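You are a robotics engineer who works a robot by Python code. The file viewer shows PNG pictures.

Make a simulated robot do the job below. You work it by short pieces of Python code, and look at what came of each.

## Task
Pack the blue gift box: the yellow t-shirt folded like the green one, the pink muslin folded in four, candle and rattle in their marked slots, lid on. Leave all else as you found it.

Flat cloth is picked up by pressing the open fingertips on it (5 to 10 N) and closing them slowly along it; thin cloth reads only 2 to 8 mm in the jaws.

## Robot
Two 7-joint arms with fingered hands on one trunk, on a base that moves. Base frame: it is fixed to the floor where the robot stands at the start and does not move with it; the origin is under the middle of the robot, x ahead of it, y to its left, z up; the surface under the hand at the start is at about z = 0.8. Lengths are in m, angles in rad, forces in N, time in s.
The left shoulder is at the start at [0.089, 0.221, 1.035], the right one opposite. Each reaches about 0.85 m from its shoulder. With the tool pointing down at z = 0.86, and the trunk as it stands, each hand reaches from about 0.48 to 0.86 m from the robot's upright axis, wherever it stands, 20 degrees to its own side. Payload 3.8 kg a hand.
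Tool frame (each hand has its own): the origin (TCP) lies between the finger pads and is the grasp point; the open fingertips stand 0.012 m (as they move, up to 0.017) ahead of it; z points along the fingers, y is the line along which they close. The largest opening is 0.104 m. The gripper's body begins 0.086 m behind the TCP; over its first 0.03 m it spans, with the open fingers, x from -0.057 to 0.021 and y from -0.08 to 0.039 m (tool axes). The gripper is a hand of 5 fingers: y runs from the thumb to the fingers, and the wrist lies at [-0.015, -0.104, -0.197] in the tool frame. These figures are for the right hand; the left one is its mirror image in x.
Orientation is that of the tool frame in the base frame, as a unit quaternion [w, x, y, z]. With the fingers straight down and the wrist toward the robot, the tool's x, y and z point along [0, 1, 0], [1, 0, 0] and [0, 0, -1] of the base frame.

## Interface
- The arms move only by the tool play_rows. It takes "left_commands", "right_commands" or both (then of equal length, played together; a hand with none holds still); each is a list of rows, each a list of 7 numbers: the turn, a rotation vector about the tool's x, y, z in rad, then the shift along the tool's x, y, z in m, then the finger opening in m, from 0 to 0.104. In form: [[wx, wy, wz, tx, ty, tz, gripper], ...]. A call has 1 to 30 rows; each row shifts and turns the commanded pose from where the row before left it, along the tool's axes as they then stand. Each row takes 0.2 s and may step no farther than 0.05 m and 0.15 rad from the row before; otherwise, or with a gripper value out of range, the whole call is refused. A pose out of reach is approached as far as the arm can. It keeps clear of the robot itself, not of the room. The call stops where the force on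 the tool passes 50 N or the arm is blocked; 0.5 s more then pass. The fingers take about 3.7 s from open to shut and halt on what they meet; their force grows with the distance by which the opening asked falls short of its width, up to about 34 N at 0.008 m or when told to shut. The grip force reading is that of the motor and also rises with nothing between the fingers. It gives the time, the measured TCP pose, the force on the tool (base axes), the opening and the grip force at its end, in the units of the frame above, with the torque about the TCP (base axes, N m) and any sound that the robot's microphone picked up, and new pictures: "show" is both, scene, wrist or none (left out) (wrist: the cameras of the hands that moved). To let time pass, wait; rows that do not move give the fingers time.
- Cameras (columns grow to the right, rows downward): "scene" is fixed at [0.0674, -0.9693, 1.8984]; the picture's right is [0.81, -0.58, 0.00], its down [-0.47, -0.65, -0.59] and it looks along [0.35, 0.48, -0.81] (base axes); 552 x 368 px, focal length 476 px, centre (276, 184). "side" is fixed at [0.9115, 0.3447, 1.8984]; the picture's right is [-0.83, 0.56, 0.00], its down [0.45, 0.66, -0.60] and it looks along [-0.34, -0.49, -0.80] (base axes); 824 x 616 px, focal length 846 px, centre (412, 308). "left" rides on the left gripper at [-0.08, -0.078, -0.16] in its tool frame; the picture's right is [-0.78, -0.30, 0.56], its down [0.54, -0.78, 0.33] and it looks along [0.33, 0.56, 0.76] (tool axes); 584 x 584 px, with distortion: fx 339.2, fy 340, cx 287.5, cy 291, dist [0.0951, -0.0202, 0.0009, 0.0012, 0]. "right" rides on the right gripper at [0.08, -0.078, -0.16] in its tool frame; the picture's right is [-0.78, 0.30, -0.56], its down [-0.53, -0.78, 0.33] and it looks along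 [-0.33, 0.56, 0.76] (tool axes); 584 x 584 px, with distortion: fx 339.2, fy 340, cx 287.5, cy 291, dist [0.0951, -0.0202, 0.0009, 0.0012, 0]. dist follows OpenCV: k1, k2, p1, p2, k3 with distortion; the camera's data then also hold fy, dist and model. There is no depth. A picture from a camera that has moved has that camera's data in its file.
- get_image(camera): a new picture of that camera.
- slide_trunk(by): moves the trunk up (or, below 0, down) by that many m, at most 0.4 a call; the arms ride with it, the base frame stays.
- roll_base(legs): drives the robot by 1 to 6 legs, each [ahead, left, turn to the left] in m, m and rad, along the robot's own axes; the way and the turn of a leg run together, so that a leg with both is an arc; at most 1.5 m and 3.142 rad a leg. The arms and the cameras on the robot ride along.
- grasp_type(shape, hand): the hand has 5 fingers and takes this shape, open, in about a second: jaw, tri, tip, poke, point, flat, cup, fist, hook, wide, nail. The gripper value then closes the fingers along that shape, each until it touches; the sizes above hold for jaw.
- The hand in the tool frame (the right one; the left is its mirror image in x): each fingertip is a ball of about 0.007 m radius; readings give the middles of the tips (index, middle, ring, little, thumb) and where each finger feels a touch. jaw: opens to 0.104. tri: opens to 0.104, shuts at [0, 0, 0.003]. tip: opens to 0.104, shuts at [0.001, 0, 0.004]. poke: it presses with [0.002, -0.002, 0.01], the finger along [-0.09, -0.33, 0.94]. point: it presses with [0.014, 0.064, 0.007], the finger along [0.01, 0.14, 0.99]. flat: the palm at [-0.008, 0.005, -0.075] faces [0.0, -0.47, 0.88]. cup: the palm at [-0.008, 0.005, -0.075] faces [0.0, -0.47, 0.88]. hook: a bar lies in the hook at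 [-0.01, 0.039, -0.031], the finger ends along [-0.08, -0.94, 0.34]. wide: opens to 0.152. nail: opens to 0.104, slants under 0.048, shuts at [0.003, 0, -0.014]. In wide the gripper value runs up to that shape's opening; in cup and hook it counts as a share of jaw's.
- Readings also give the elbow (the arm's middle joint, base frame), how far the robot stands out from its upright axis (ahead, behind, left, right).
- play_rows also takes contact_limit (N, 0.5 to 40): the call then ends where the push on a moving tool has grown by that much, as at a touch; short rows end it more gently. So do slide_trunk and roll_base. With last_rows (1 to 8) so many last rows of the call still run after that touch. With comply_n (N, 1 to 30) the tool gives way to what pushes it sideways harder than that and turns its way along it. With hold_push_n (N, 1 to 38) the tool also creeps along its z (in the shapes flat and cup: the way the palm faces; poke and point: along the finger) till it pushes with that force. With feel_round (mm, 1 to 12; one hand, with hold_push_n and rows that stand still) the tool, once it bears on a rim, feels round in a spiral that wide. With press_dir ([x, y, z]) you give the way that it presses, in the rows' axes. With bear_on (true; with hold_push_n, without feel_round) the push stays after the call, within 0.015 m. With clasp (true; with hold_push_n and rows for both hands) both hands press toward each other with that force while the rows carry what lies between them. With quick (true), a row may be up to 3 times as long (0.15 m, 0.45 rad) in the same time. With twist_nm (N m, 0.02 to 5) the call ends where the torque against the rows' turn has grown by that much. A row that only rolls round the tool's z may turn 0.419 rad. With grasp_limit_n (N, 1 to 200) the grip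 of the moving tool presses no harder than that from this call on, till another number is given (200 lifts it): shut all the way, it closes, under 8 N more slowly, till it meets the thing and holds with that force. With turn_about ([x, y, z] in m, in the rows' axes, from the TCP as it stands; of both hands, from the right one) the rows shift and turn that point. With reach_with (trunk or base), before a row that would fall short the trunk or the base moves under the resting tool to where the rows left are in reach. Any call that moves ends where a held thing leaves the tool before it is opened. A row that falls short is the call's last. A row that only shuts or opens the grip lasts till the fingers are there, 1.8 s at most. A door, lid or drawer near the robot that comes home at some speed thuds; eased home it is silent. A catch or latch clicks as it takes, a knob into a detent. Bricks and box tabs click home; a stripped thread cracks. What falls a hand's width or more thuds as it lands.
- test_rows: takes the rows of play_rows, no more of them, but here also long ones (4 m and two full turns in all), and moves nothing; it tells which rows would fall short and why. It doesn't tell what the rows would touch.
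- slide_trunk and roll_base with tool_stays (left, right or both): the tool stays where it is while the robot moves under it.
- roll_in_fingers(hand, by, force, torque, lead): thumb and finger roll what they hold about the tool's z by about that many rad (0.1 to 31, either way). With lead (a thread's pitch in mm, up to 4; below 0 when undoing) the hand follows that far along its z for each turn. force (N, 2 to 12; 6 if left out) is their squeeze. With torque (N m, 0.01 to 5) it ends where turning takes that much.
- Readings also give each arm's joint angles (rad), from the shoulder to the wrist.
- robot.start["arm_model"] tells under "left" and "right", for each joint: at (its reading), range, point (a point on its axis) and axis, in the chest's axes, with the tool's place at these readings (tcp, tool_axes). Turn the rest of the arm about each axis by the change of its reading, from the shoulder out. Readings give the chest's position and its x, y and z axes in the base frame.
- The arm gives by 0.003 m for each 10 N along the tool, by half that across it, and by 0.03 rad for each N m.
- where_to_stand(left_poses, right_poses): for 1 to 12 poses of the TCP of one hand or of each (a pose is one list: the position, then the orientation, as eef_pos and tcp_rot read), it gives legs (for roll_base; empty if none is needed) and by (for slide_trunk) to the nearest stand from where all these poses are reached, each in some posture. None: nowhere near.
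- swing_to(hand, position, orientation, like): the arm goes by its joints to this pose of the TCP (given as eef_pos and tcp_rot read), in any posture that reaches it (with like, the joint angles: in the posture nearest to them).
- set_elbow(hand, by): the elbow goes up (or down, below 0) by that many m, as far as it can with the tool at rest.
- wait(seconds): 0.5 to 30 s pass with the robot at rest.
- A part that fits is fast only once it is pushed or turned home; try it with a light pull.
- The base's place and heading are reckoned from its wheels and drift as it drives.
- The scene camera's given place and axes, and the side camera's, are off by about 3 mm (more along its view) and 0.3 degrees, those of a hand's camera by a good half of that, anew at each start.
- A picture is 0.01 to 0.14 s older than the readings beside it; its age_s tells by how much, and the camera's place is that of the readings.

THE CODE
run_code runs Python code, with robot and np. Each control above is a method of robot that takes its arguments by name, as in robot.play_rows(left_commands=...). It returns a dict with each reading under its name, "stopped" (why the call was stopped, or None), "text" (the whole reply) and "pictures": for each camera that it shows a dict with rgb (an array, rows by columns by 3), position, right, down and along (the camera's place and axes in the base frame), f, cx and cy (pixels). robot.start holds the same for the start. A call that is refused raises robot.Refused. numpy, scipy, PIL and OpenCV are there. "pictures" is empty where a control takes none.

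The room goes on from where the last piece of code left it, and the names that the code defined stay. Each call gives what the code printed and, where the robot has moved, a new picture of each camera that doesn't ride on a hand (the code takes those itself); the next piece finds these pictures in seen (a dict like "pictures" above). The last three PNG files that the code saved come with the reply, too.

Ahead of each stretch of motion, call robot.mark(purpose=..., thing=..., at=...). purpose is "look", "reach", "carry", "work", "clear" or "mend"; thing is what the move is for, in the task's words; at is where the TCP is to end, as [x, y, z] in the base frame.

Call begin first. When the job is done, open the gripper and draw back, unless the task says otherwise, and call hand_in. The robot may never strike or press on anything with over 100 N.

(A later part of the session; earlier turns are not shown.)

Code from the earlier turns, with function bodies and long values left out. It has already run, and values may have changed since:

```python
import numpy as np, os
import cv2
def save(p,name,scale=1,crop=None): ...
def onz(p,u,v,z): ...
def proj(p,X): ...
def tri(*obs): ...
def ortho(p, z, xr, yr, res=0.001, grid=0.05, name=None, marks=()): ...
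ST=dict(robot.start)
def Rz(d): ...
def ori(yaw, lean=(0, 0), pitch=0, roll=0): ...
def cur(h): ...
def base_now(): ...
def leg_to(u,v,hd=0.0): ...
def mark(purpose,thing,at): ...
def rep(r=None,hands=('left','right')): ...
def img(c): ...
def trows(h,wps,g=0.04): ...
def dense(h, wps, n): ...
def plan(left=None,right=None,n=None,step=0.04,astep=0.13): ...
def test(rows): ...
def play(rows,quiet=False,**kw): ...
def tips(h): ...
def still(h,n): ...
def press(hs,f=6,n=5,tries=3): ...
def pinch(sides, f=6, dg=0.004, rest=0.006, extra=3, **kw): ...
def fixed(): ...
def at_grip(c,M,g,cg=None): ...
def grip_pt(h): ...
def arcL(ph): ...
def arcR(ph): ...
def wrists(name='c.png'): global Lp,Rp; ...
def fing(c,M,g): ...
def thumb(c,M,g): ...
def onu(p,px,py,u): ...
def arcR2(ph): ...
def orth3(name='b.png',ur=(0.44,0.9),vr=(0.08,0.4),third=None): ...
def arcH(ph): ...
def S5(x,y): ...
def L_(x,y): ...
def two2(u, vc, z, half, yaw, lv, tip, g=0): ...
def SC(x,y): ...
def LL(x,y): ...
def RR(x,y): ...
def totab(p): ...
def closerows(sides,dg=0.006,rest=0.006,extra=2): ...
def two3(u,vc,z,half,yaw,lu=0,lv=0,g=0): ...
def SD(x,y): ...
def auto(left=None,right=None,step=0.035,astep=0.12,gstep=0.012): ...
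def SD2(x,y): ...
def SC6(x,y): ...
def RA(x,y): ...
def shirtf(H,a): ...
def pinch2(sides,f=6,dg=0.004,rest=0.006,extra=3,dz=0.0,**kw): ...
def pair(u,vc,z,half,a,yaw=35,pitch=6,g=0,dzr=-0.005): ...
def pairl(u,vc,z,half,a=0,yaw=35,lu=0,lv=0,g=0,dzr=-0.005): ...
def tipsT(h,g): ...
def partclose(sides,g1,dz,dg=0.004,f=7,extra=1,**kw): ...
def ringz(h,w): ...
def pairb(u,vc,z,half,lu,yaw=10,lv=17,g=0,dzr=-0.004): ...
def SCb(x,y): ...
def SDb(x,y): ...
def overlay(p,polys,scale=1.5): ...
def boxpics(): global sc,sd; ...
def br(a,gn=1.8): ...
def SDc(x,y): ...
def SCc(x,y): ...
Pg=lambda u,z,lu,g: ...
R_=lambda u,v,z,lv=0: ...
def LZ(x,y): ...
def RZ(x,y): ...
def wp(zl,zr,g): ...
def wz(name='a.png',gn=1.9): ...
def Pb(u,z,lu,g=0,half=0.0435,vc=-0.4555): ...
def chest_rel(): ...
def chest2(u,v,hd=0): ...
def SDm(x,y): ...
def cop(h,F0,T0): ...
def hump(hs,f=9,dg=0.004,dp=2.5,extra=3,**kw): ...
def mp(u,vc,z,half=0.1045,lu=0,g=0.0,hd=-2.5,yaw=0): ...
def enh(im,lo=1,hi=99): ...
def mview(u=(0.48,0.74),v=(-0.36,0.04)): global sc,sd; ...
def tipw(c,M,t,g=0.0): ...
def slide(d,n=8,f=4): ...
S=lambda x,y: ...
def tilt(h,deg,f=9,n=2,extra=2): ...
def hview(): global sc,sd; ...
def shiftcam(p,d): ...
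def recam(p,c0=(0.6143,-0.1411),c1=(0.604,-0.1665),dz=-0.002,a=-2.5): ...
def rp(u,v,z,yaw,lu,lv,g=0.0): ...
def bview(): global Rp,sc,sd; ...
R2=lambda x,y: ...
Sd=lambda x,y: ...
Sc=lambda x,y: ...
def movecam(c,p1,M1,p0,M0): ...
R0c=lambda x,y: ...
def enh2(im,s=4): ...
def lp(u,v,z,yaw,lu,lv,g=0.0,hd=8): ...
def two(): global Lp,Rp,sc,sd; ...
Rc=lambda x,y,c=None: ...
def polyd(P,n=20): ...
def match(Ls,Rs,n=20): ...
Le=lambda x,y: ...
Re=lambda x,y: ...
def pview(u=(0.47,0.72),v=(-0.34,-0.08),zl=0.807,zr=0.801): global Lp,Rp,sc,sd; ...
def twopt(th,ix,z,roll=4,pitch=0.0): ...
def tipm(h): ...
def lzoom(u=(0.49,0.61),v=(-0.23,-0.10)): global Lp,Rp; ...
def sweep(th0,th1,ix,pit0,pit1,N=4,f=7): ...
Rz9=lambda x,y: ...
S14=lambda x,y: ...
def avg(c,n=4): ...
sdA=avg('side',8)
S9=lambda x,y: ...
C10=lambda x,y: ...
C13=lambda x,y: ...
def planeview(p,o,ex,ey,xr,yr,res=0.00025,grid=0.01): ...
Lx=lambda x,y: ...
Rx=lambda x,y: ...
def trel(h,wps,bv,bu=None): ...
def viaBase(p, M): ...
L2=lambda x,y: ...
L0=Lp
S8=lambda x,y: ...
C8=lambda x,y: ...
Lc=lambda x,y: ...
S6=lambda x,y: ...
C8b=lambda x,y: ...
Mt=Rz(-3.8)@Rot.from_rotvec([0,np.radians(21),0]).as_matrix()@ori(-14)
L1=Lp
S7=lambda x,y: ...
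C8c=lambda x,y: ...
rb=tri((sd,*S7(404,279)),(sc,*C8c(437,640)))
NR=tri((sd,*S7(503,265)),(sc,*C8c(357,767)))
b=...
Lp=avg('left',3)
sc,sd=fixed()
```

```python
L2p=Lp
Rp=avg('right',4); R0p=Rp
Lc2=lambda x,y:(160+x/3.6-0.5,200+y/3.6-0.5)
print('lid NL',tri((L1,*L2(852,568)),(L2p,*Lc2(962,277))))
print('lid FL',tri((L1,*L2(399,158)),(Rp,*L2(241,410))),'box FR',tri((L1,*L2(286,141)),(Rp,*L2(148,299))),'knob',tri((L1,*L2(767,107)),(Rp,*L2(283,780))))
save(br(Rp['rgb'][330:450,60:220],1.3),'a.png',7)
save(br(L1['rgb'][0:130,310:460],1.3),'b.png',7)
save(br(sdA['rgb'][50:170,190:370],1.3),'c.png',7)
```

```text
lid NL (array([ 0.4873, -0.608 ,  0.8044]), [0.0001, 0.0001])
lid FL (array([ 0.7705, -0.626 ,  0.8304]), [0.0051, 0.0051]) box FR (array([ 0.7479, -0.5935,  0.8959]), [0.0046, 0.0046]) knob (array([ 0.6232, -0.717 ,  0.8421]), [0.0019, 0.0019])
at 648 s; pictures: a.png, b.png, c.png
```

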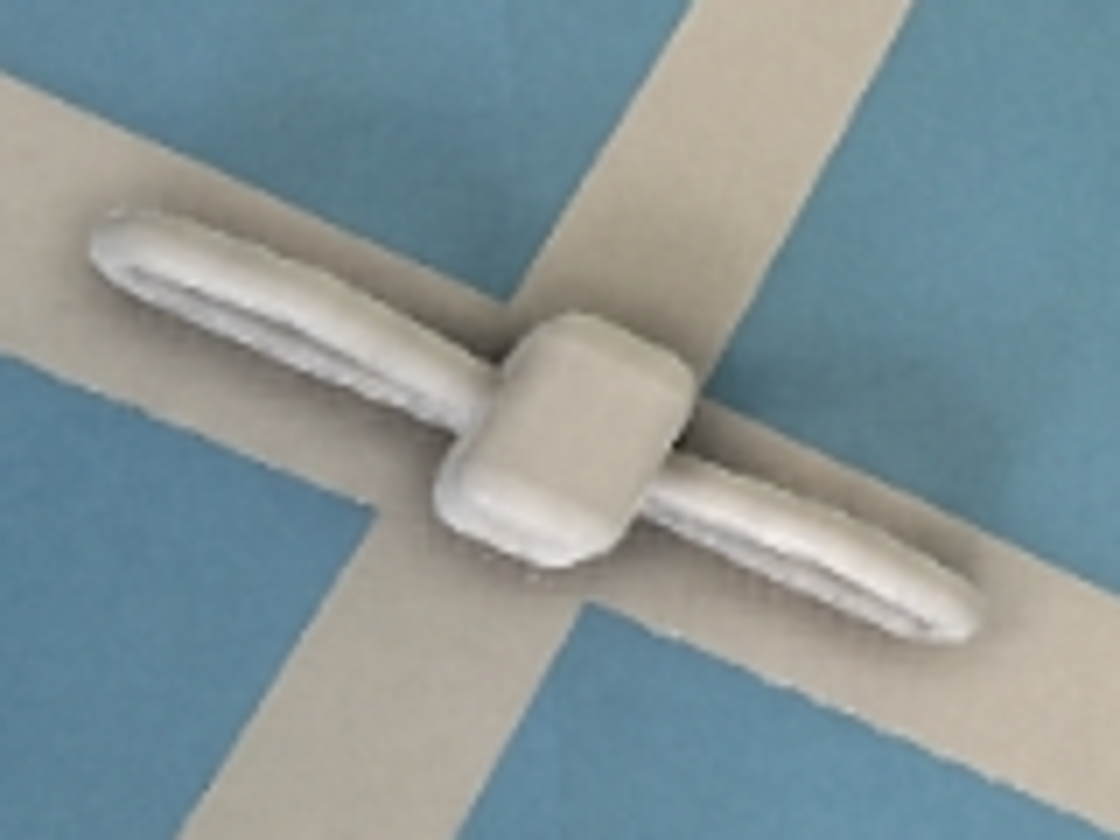

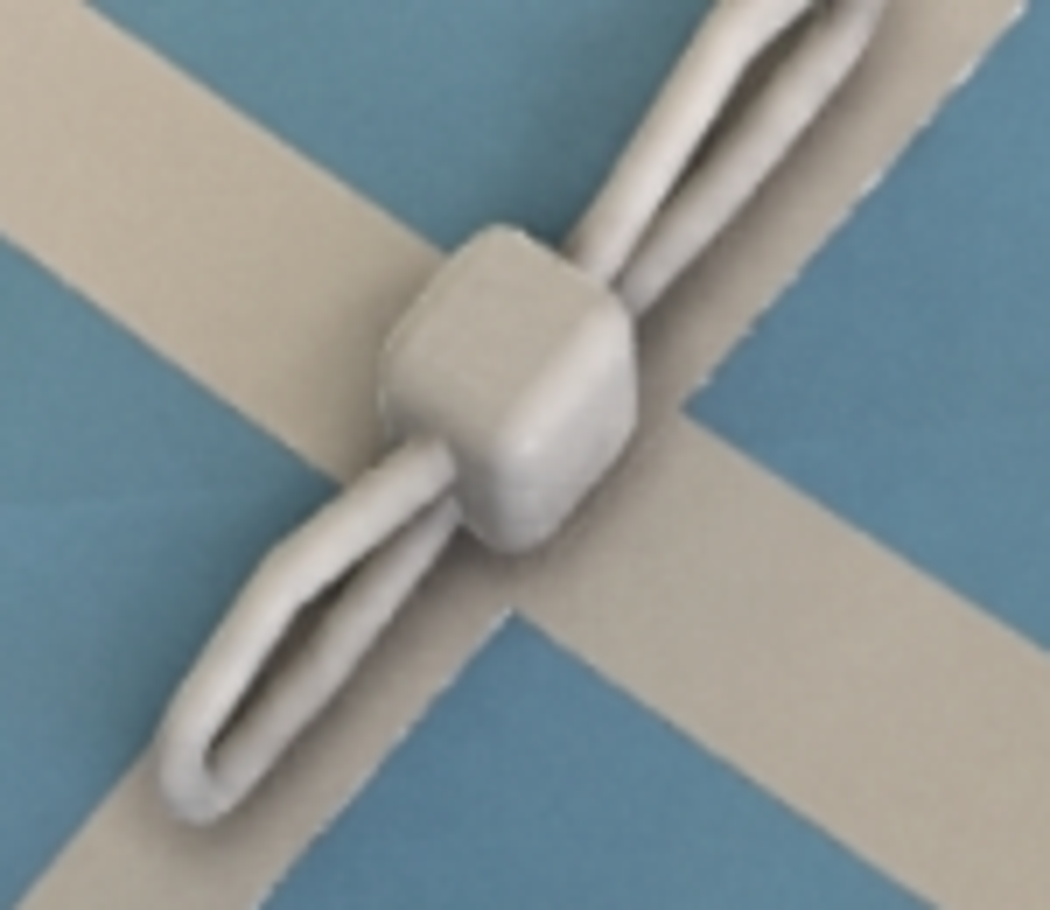

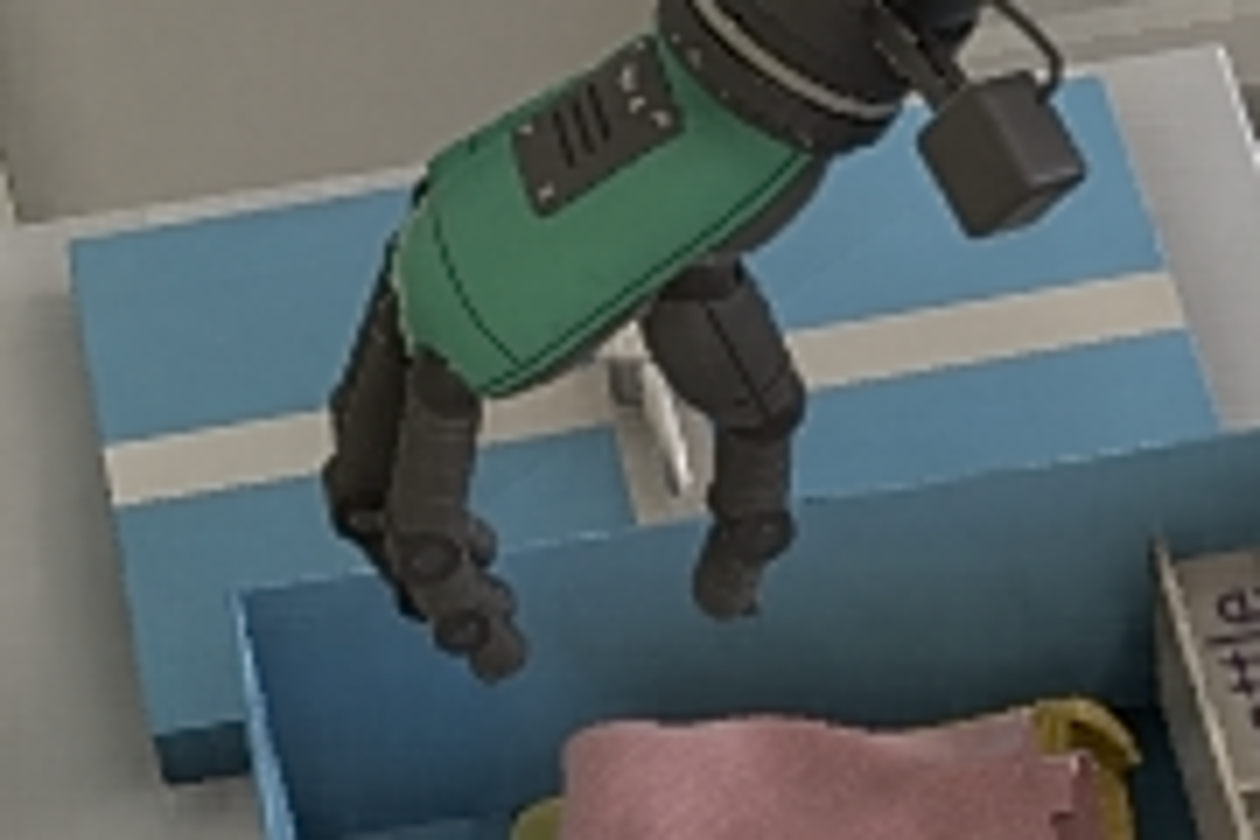

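```python
Sx=lambda x,y:(190+x/7-0.5,50+y/7-0.5)
for z in (0.82,0.823):
    P=[onz(sdA,*Sx(*q),z) for q in((70,241),(1103,77),(155,737))]; print(z,P,np.linalg.norm(P[0]-P[1]),np.linalg.norm(P[0]-P[2]),np.degrees(np.arctan2(*(P[0]-P[1])[1::-1])))
print('FL bottom',onz(sdA,*Sx(163,783),0.802),onz(sdA,*Sx(163,783),0.80))
Ra=lambda x,y:(60+x/7-0.5,330+y/7-0.5)
for z in (0.817,0.82):
    X=[onz(Rp,*Ra(*q),z) for q in((510,303),(376,511),(585,602),(705,392))]; print(z,np.mean(X,0),X)
    A=onz(Rp,*L2(241,410),z); B=onz(Rp,*L2(10,655),z); print('  FL',A,B,np.degrees(np.arctan2(*(A-B)[1::-1])))
for z in (0.835,0.84): print('knob top',z,onz(Rp,*Ra(578,418),z))
def camat(h,p,M,like):
    s=-1 if h=='left' else 1
    p0,M0=like[1]; q=dict(like[0])
    q['position']=p+M@(M0.T@(np.array(q['position'])-p0))
    for k in('right','down','along'): q[k]=M@(M0.T@np.array(q[k]))
    return q
likeL=(L2p,cur('left'))
Bx=np.array([[0.4841,-0.3746],[0.4701,-0.572],[0.7573,-0.5905],[0.7712,-0.3925]])
ims=[]
for p,M in [((0.56,-0.25,0.92),ori(-60)),((0.52,-0.25,0.90),ori(-55,lean=(0,15))),((0.50,-0.27,0.90),ori(-45,lean=(0,10))),((0.56,-0.27,0.88),ori(-70,lean=(0,20)))]:
    q=camat('left',np.array(p),M,likeL); im=np.ascontiguousarray(L2p['rgb'].astype(np.uint8)//2)
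    for z in (0.804,0.893):
        uv=proj(q,np.c_[Bx,np.full(4,z)]).astype(np.int32); cv2.polylines(im,[uv],True,(255,255,0) if z>0.85 else (0,255,0),1)
    cv2.circle(im,tuple(int(x) for x in uv[0]),5,(255,0,0),1); ims.append(im); print(q['position'])
save(np.vstack([np.hstack(ims[:2]),np.hstack(ims[2:])]),'a.png',1)
```

```text
0.82 [array([ 0.8137, -0.7826,  0.82  ]), array([ 0.5154, -0.7838,  0.82  ]), array([ 0.8121, -0.5735,  0.82  ])] 0.2982685273628047 0.20917639037083824 0.2191393818554545
0.823 [array([ 0.8135, -0.7787,  0.823 ]), array([ 0.516 , -0.7798,  0.823 ]), array([ 0.8119, -0.5701,  0.823 ])] 0.29743877441205513 0.20859448275667605 0.21913938185541315
FL bottom [ 0.8132 -0.5755  0.802 ] [ 0.8133 -0.5777  0.8   ]
0.817 [ 0.6228 -0.7212  0.817 ] [array([ 0.6364, -0.7096,  0.817 ]), array([ 0.6109, -0.7074,  0.817 ]), array([ 0.6091, -0.7328,  0.817 ]), array([ 0.635, -0.735,  0.817])]
  FL [ 0.7753 -0.6284  0.817 ] [ 0.6347 -0.6179  0.817 ] -4.2437985158568665
0.82 [ 0.6223 -0.7207  0.82  ] [array([ 0.6357, -0.7092,  0.82  ]), array([ 0.6105, -0.7071,  0.82  ]), array([ 0.6087, -0.7323,  0.82  ]), array([ 0.6343, -0.7344,  0.82  ])]
  FL [ 0.7733 -0.6288  0.82  ] [ 0.6341 -0.6185  0.82  ] -4.243798515856837
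knob top 0.835 [ 0.6238 -0.7198  0.835 ]
knob top 0.84 [ 0.6229 -0.7191  0.84  ]
[ 0.4522 -0.2223  1.0796]
[ 0.4102 -0.1911  1.0494]
[ 0.3888 -0.2434  1.0573]
[ 0.4587 -0.1722  1.0142]
at 648 s; pictures: a.png
```

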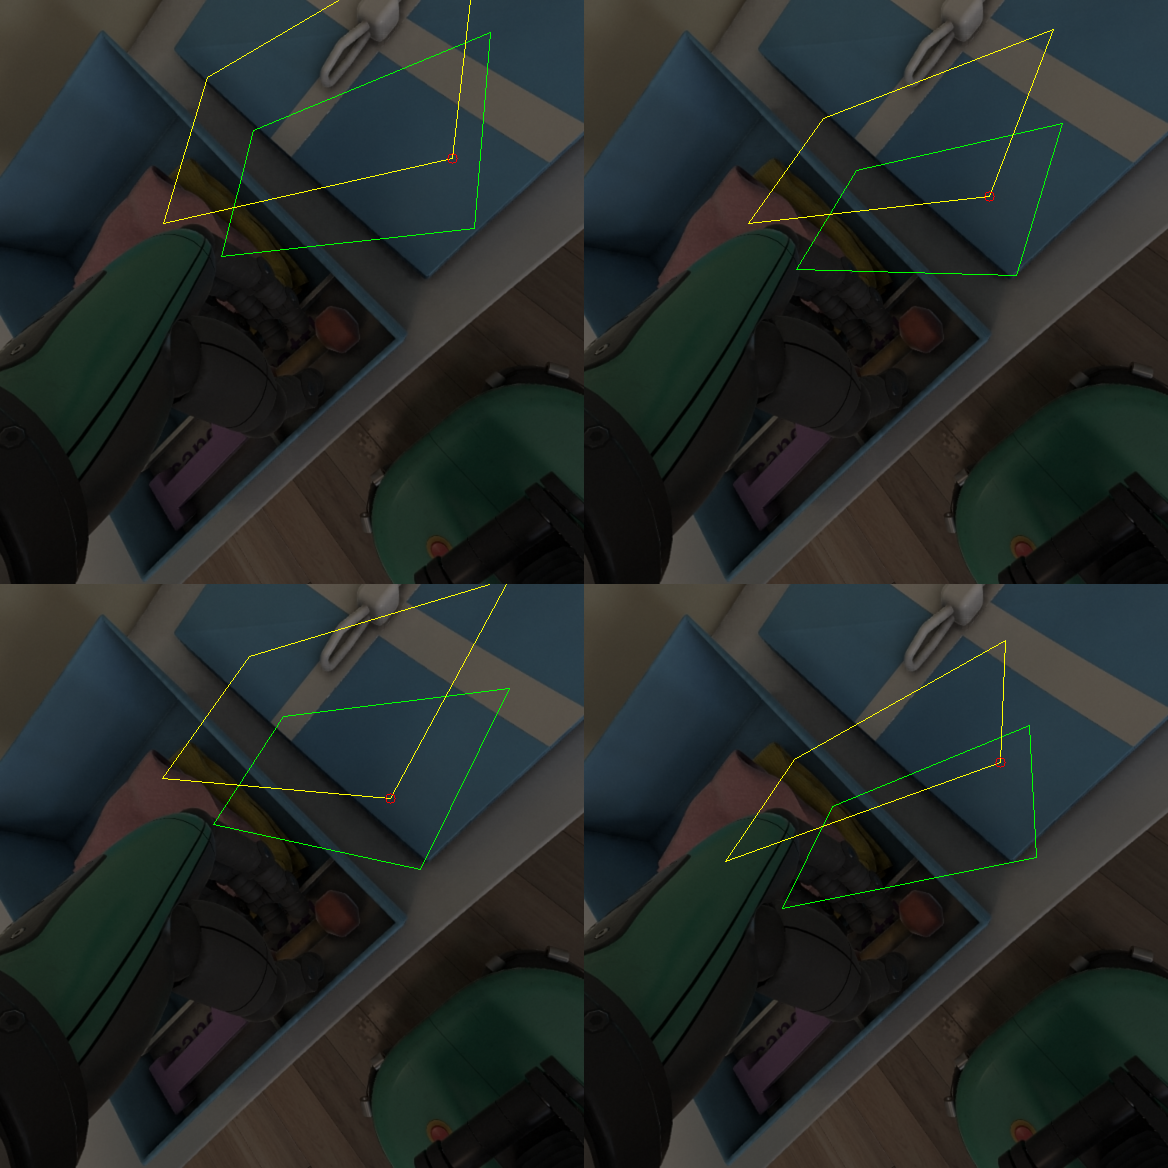

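```python
Mk=Rz(-4)@ori(0)
pr0,Mr0=cur('right')
wl=[(np.array([0.507,-0.5225,0.905]),Mt,0.019),(np.array([0.508,-0.50,0.935]),Mt,0.019),(np.array([0.50,-0.35,0.94]),ori(-33,lean=(12,6)),0.025),(np.array([0.49,-0.24,0.905]),ori(-47,lean=(5,12)),0.03)]
wr=[(pr0,Mr0,0.04),(pr0+[-0.002,0.002,-0.005],Mr0,0.04),(np.array([0.63,-0.735,0.92]),Mk,0.042),(np.array([0.6232,-0.7175,0.865]),Mk,0.044)]
rows=auto(left=wl,right=wr,step=0.026,astep=0.1)
if test(rows):
    mark('clear','rattle',(0.49,-0.24,0.905))
    play({k:v[:4] for k,v in rows.items()},quiet=True)
    mark('reach','lid',(0.6232,-0.7175,0.83))
    play({k:v[4:] for k,v in rows.items()})
Lp=avg('left',4); Rp=avg('right',4); sc,sd=fixed(); print(tipm('right'))
save(br(Lp['rgb'],1.3),'a.png',2); save(br(Rp['rgb'],1.3),'c.png',2)
save(br(sd['rgb'][40:270,190:440],1.4),'b.png',4.5)
```

```text
rows 13 | every row is in reach
left p [ 0.4905 -0.2394  0.9056] z [-0.09 -0.2  -0.97] y [ 0.69 -0.72  0.09] F [-0.4 -0.1 -0.4] open 0.0299 gf 0.0 q [ 1.23  1.47 -1.27  2.2   1.68 -0.73 -0.08] elb [0.2  0.1  1.13]
right p [ 0.6229 -0.7172  0.8648] z [ 0. -0. -1.] y [ 1.   -0.07  0.  ] F [-0.6  0.3  0.5] open 0.0438 gf 0.0 q [ 1.16  1.08 -1.15  1.77  0.88 -1.05  0.77] elb [ 0.23 -0.88  1.08]
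  > t: 652.1
  > left joints allow a turn about the tool's z of: [3.142, -2.618]
  > right joints allow a turn about the tool's z of: [2.618, -2.094]
[array([ 0.6518, -0.7131,  0.8604]), array([ 0.6507, -0.73  ,  0.8606]), array([ 0.65  , -0.7474,  0.8646]), array([ 0.6509, -0.7623,  0.8772]), array([ 0.5927, -0.7153,  0.8614])]
at 652 s; pictures: scene, side, a.png, c.png, b.png
```

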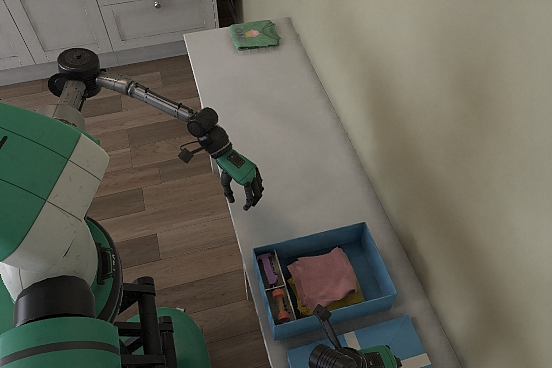

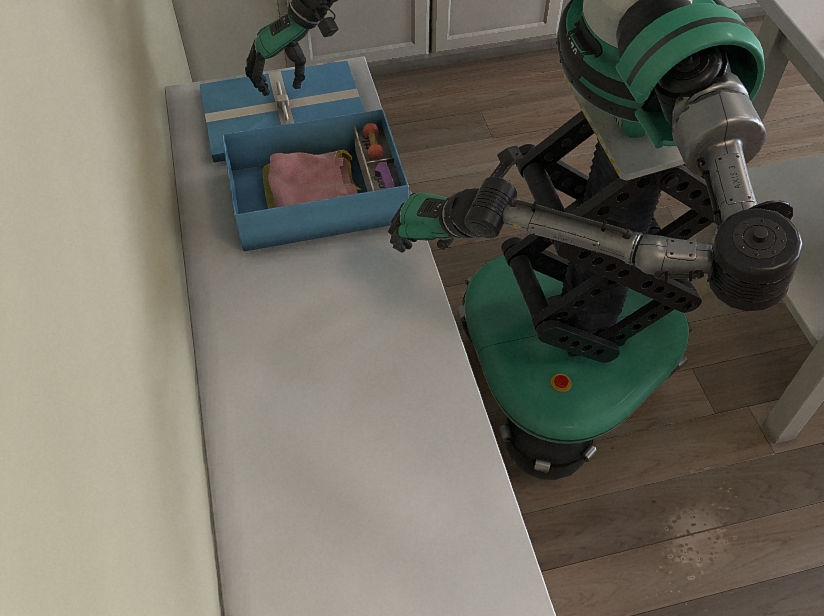

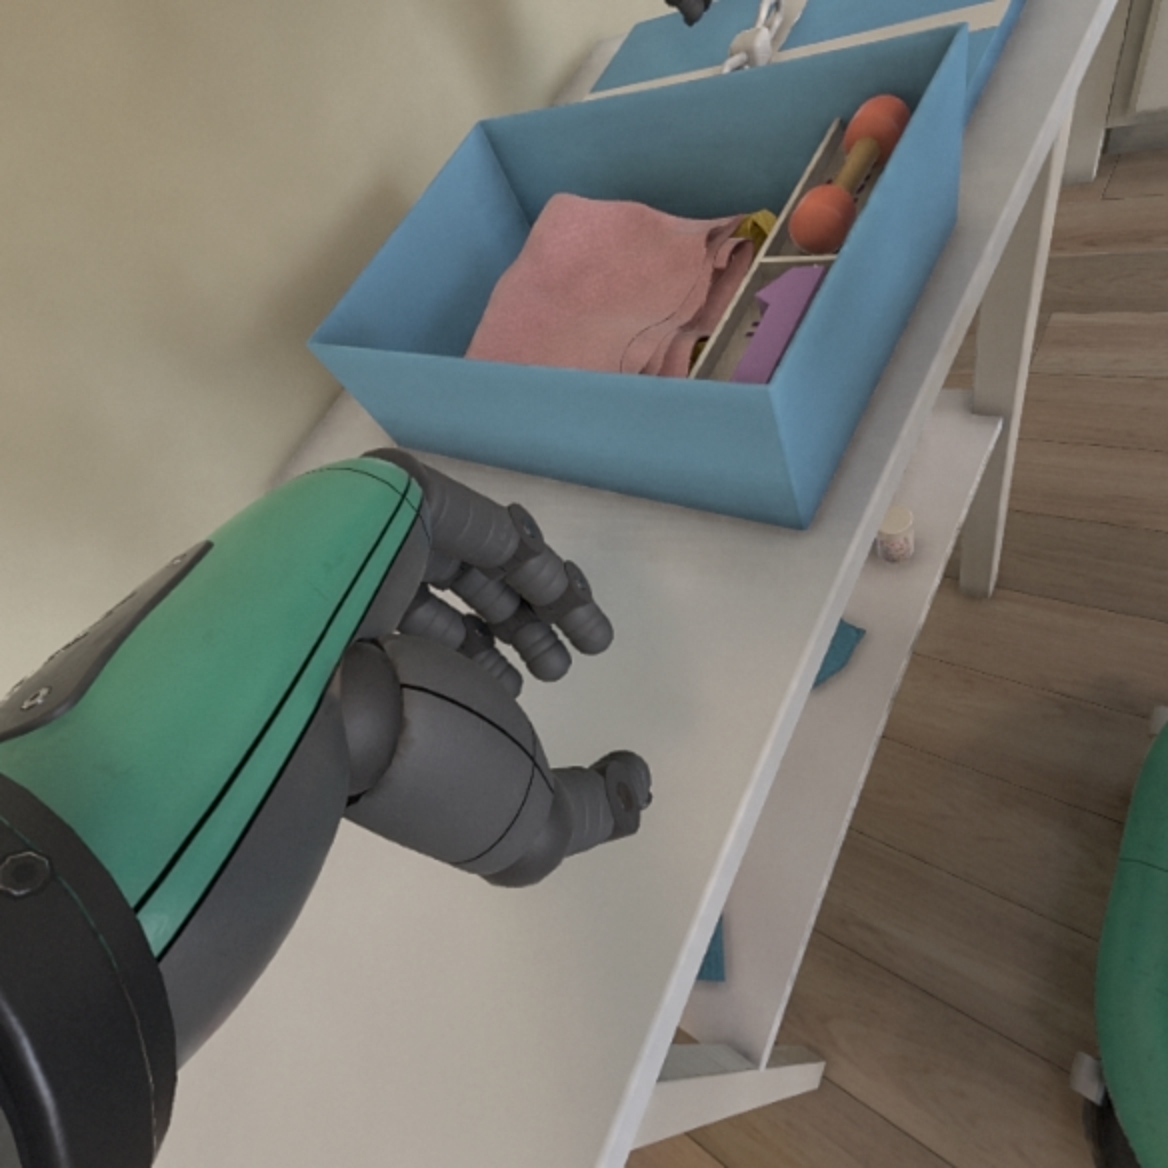

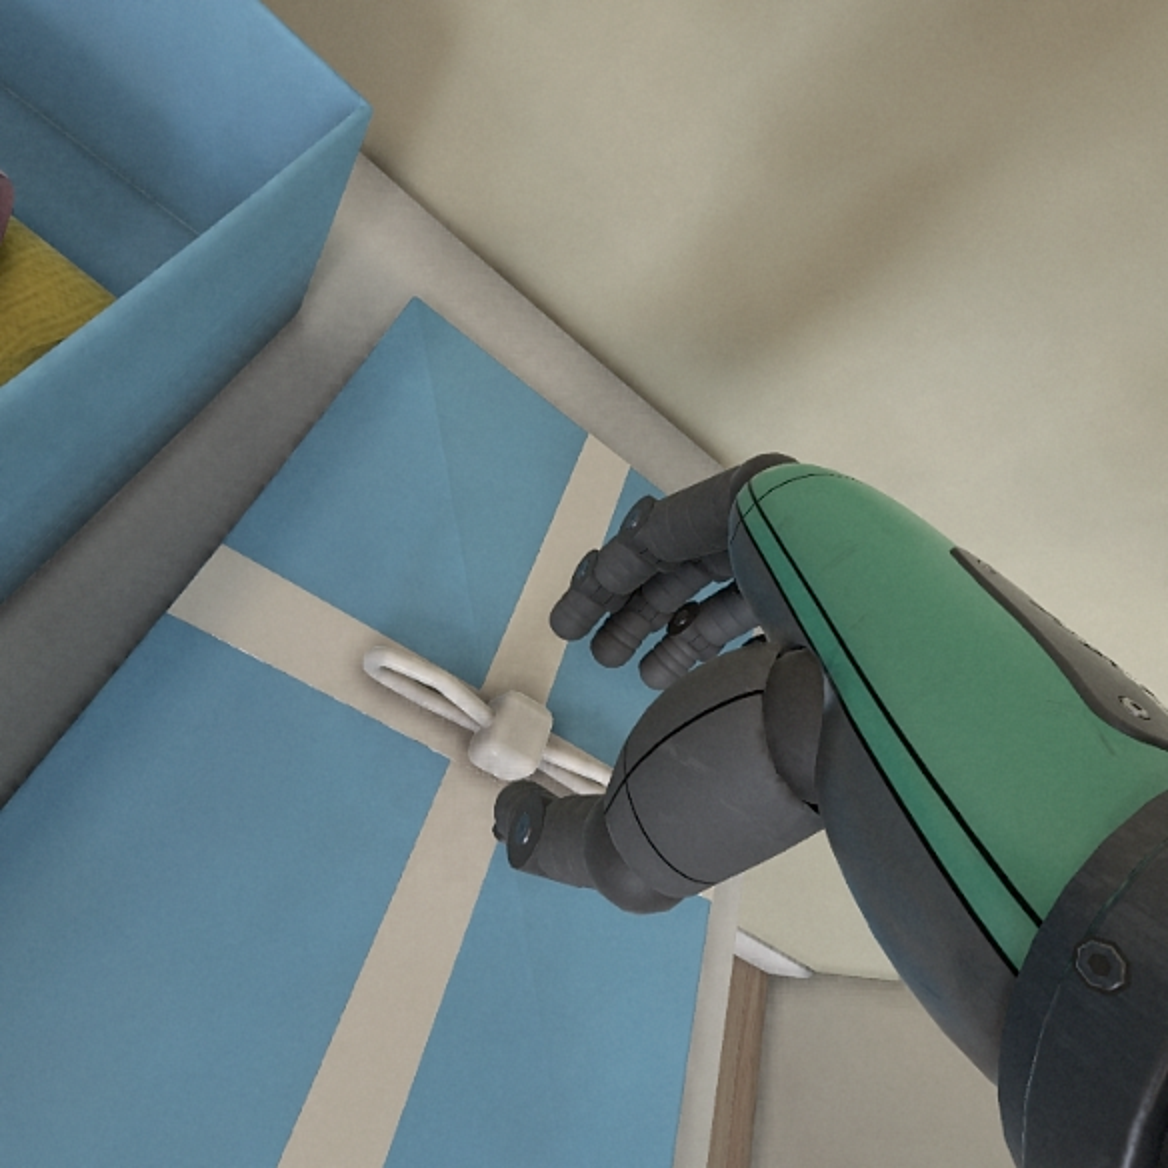

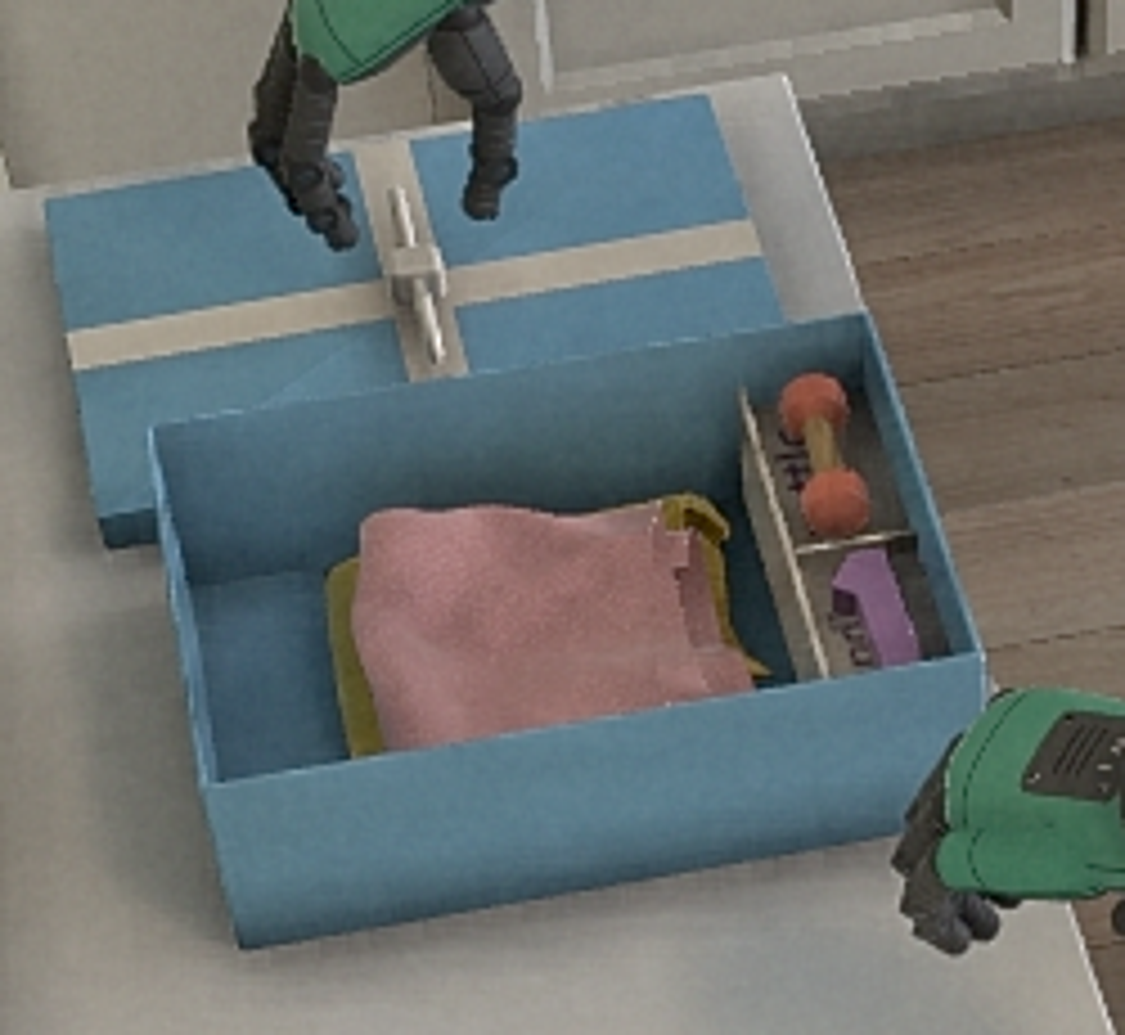

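```python
R1p=Rp; L3=Lp; sd3=avg('side',6); sc3=avg('scene',6)
for nm,a,b in [('FL',L2(241,410),L2(415,297)),('rib NL',Ra(376,511),L2(449,761)),('rib far L',L2(404,516),L2(589,434)),('rib far R',L2(444,541),L2(630,465)),('rib left far',L2(27,639),L2(222,544)),('knob top',Ra(578,418),L2(520,720)),('box FR',L2(148,299),L2(371,108)),('box FR bottom',L2(133,425),L2(299,315))]:
    print(nm,tri((R0p,*a),(Rp,*b)))
save(np.hstack([br(ortho(Rp,0.8195,(0.58,0.67),(-0.77,-0.67),0.00016,0.01),1.3),br(ortho(Rp,0.8395,(0.58,0.67),(-0.77,-0.67),0.00016,0.01),1.3)]),'a.png',1)
```

```text
FL (array([ 0.7768, -0.6285,  0.8144]), [0.0005, 0.0005])
rib NL (array([ 0.6105, -0.7074,  0.8186]), [0.0003, 0.0003])
rib far L (array([ 0.7688, -0.718 ,  0.8175]), [0.0005, 0.0005])
rib far R (array([ 0.7682, -0.7428,  0.8171]), [0.0002, 0.0002])
rib left far (array([ 0.641 , -0.6196,  0.8199]), [0.0004, 0.0004])
knob top (array([ 0.6243, -0.7189,  0.8371]), [0.001, 0.001])
box FR (array([ 0.7528, -0.5948,  0.8839]), [0.001, 0.001])
box FR bottom (array([ 0.7514, -0.5961,  0.7954]), [0.0015, 0.0015])
at 652 s; pictures: a.png
```

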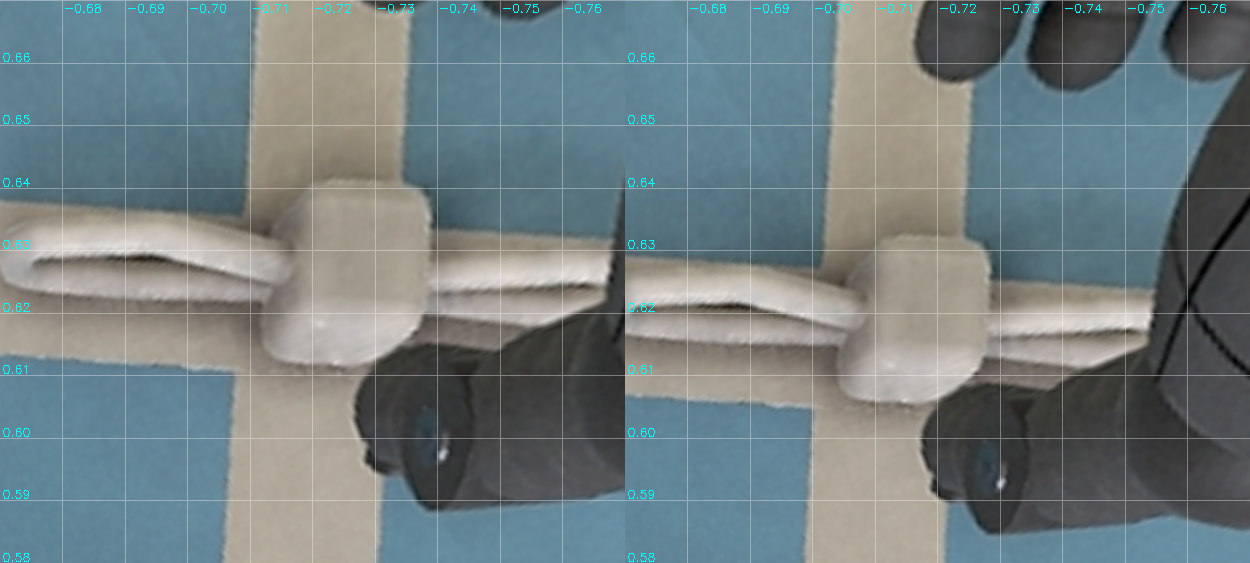

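```python
Mk=Rz(-4.2)@ori(0)
mark('reach','lid',(0.623,-0.7185,0.8315))
play(auto(right=[(np.array([0.623,-0.7183,0.843]),Mk,0.04)],step=0.011),quiet=True)
play(auto(right=[(np.array([0.623,-0.7184,0.8315]),Mk,0.034)],step=0.004),contact_limit=2)
play({'right_commands':[[0,0,0,0,0,0,0.0]]+[[0,0,0,0,0,0,0.0]]*3},grasp_limit_n=12)
Rp=avg('right',4); sc,sd=fixed(); print(tipm('right'))
save(br(Rp['rgb'],1.3),'c.png',2)
save(br(sd['rgb'][30:170,190:380],1.4),'b.png',6)
```

```text
right p [ 0.6229 -0.718   0.8315] z [ 0. -0. -1.] y [ 1.   -0.07  0.  ] F [-0.4 -0.   0.7] open 0.0345 gf 0.0 q [ 1.11  1.06 -1.17  1.74  0.82 -0.99  0.8 ] elb [ 0.23 -0.88  1.07]
  > t: 654.2
  > right joints allow a turn about the tool's z of: [2.618, -2.094]
right p [ 0.6231 -0.7179  0.8314] z [ 0. -0. -1.] y [ 1.   -0.07  0.  ] F [-0.5  0.1  1.2] open 0.0191 gf 12.1 q [ 1.11  1.06 -1.17  1.74  0.82 -0.99  0.79] elb [ 0.23 -0.88  1.07]
  > t: 655.9
  > left_mean force: [-0.28, -0.05, -0.28]
  > right_mean force: [-0.35, 0.17, 1.0]
  > right_touch: [[0.0049, 0.0116, 0.0033], [-0.011, 0.0126, 0.0034], -, -, [-0.0003, -0.0106, 0.0034]]
  > right joints allow a turn about the tool's z of: [2.618, -2.094]
[array([ 0.6408, -0.7145,  0.8277]), array([ 0.6396, -0.7306,  0.827 ]), array([ 0.6319, -0.7461,  0.8315]), array([ 0.6331, -0.76  ,  0.8428]), array([ 0.6059, -0.7171,  0.8284])]
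at 656 s; pictures: scene, side, c.png, b.png
```

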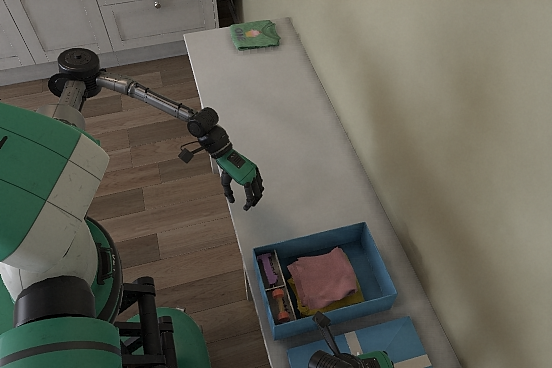

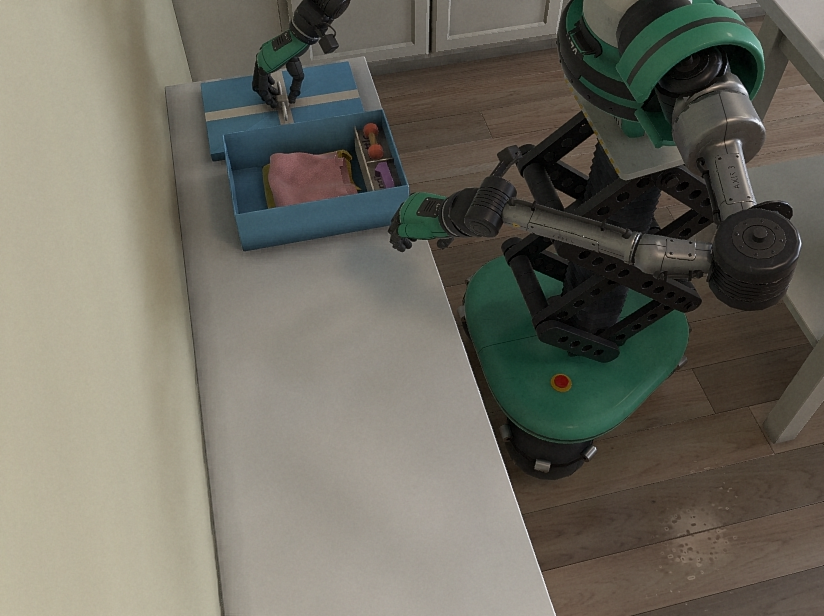

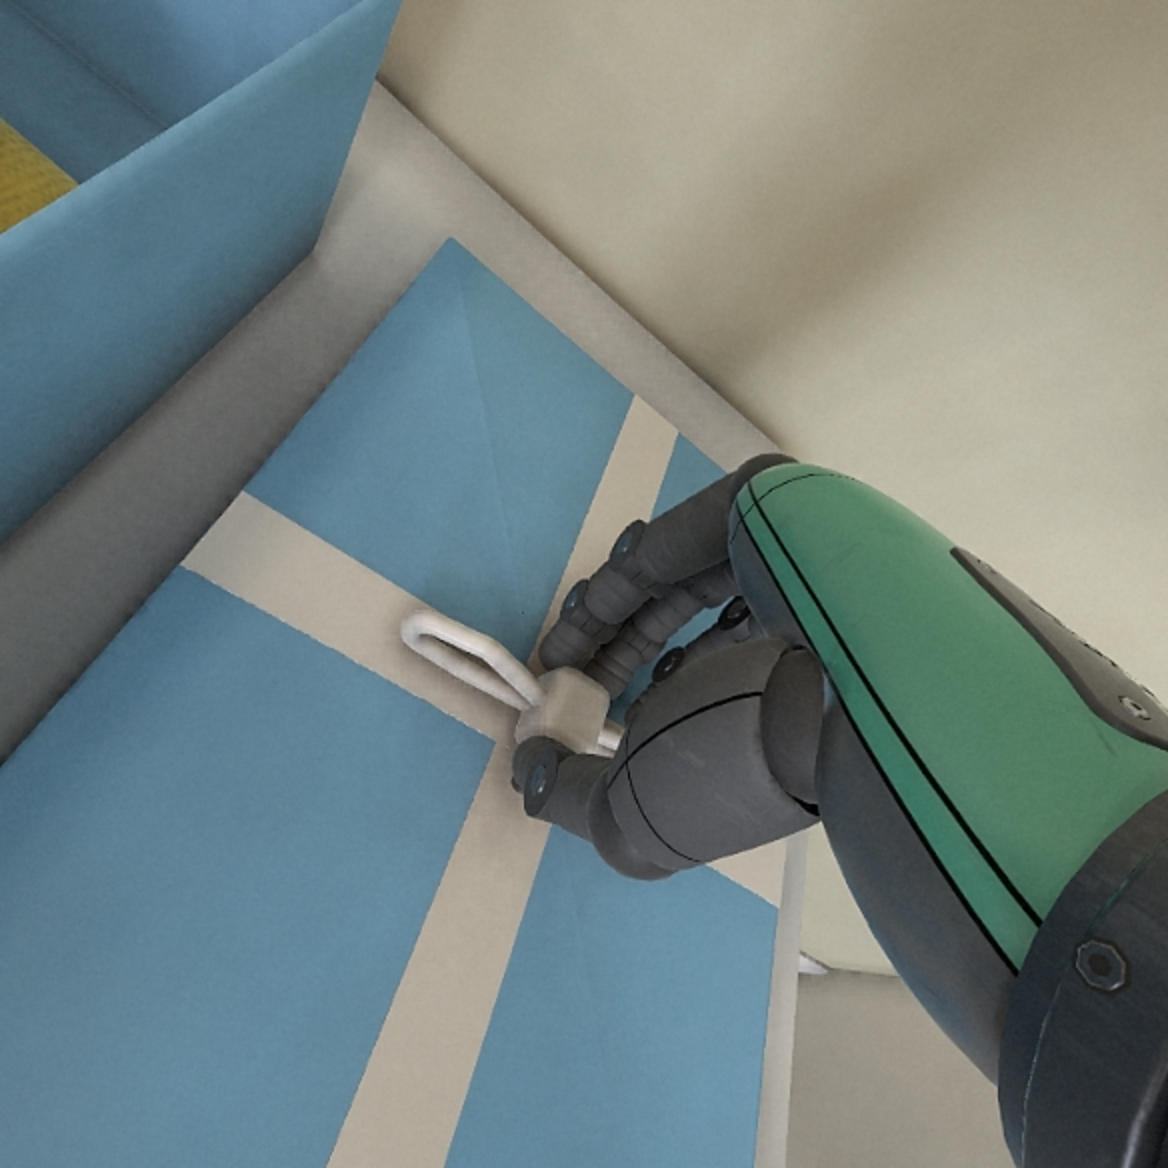

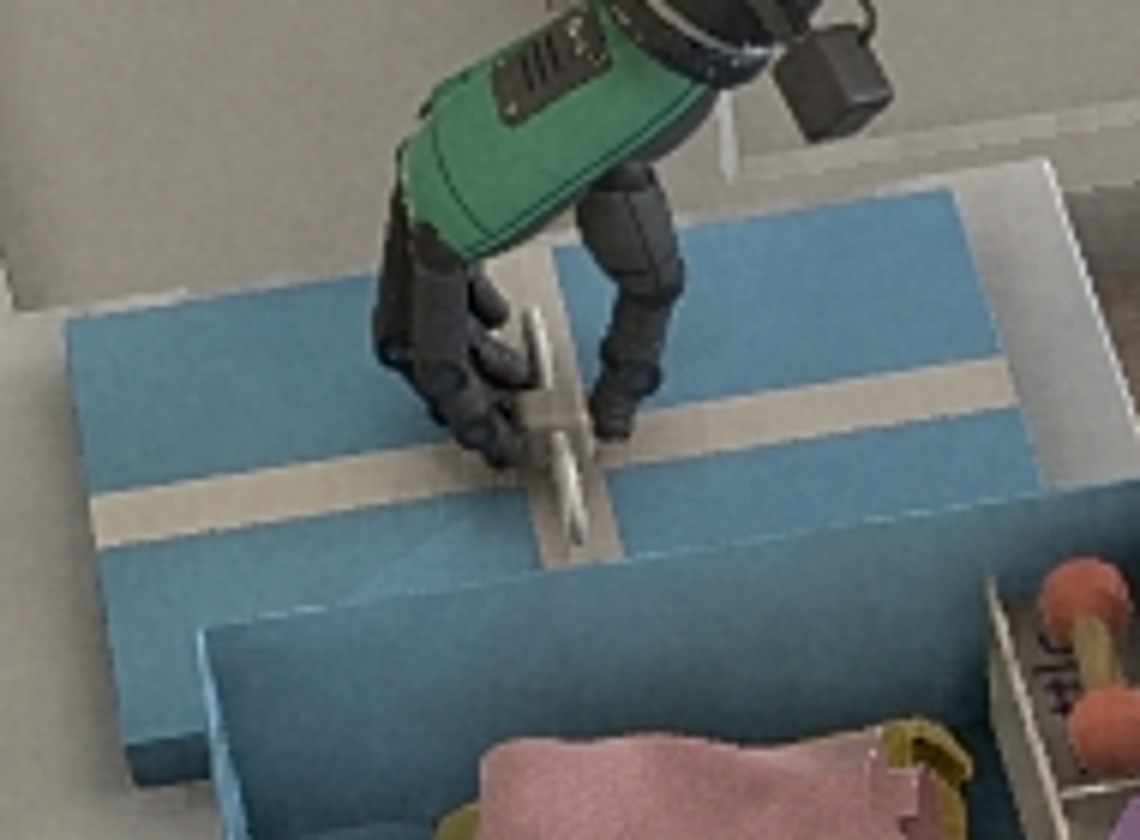

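```python
Rg=Rp; pgr,Mgr=cur('right'); F0=np.array(ST['right_ft_force']); T0=np.array(ST['right_ft_torque'])
mark('carry','lid',(0.617,-0.4835,0.93))
play(auto(right=[(np.array([0.623,-0.718,0.84]),Mk,0.0)],step=0.004),quiet=True)
play(auto(right=[(np.array([0.623,-0.718,0.90]),Mk,0.0),(np.array([0.6225,-0.712,0.942]),Mk,0.0)],step=0.017))
Rp=avg('right',4); Lp=avg('left',4); sc,sd=fixed()
save(br(Rp['rgb'],1.3),'c.png',1.5); save(br(Lp['rgb'][0:300,120:584],1.3),'a.png',2.5)
print(F0,T0,ST['right_ft_force'],ST['right_ft_torque'])
```

```text
right p [ 0.6225 -0.7125  0.9431] z [-0.  0. -1.] y [ 1.   -0.07 -0.01] F [-0.4 -0.  -0.8] open 0.0194 gf 12.4 q [ 1.3   1.09 -1.09  1.81  1.01 -1.22  0.71] elb [ 0.23 -0.88  1.1 ]
  > t: 658.6
  > right_touch: [[0.0062, 0.0116, 0.0042], [-0.0111, 0.0116, 0.0036], -, -, [0.0, -0.0119, 0.0032]]
  > right joints allow a turn about the tool's z of: [2.618, -2.269]
[-0.4  0.3  1.2] [-0.03 -0.03  0.  ] [-0.4, 0.1, -0.8] [0.01, -0.03, -0.01]
at 659 s; pictures: scene, side, c.png, a.png
```

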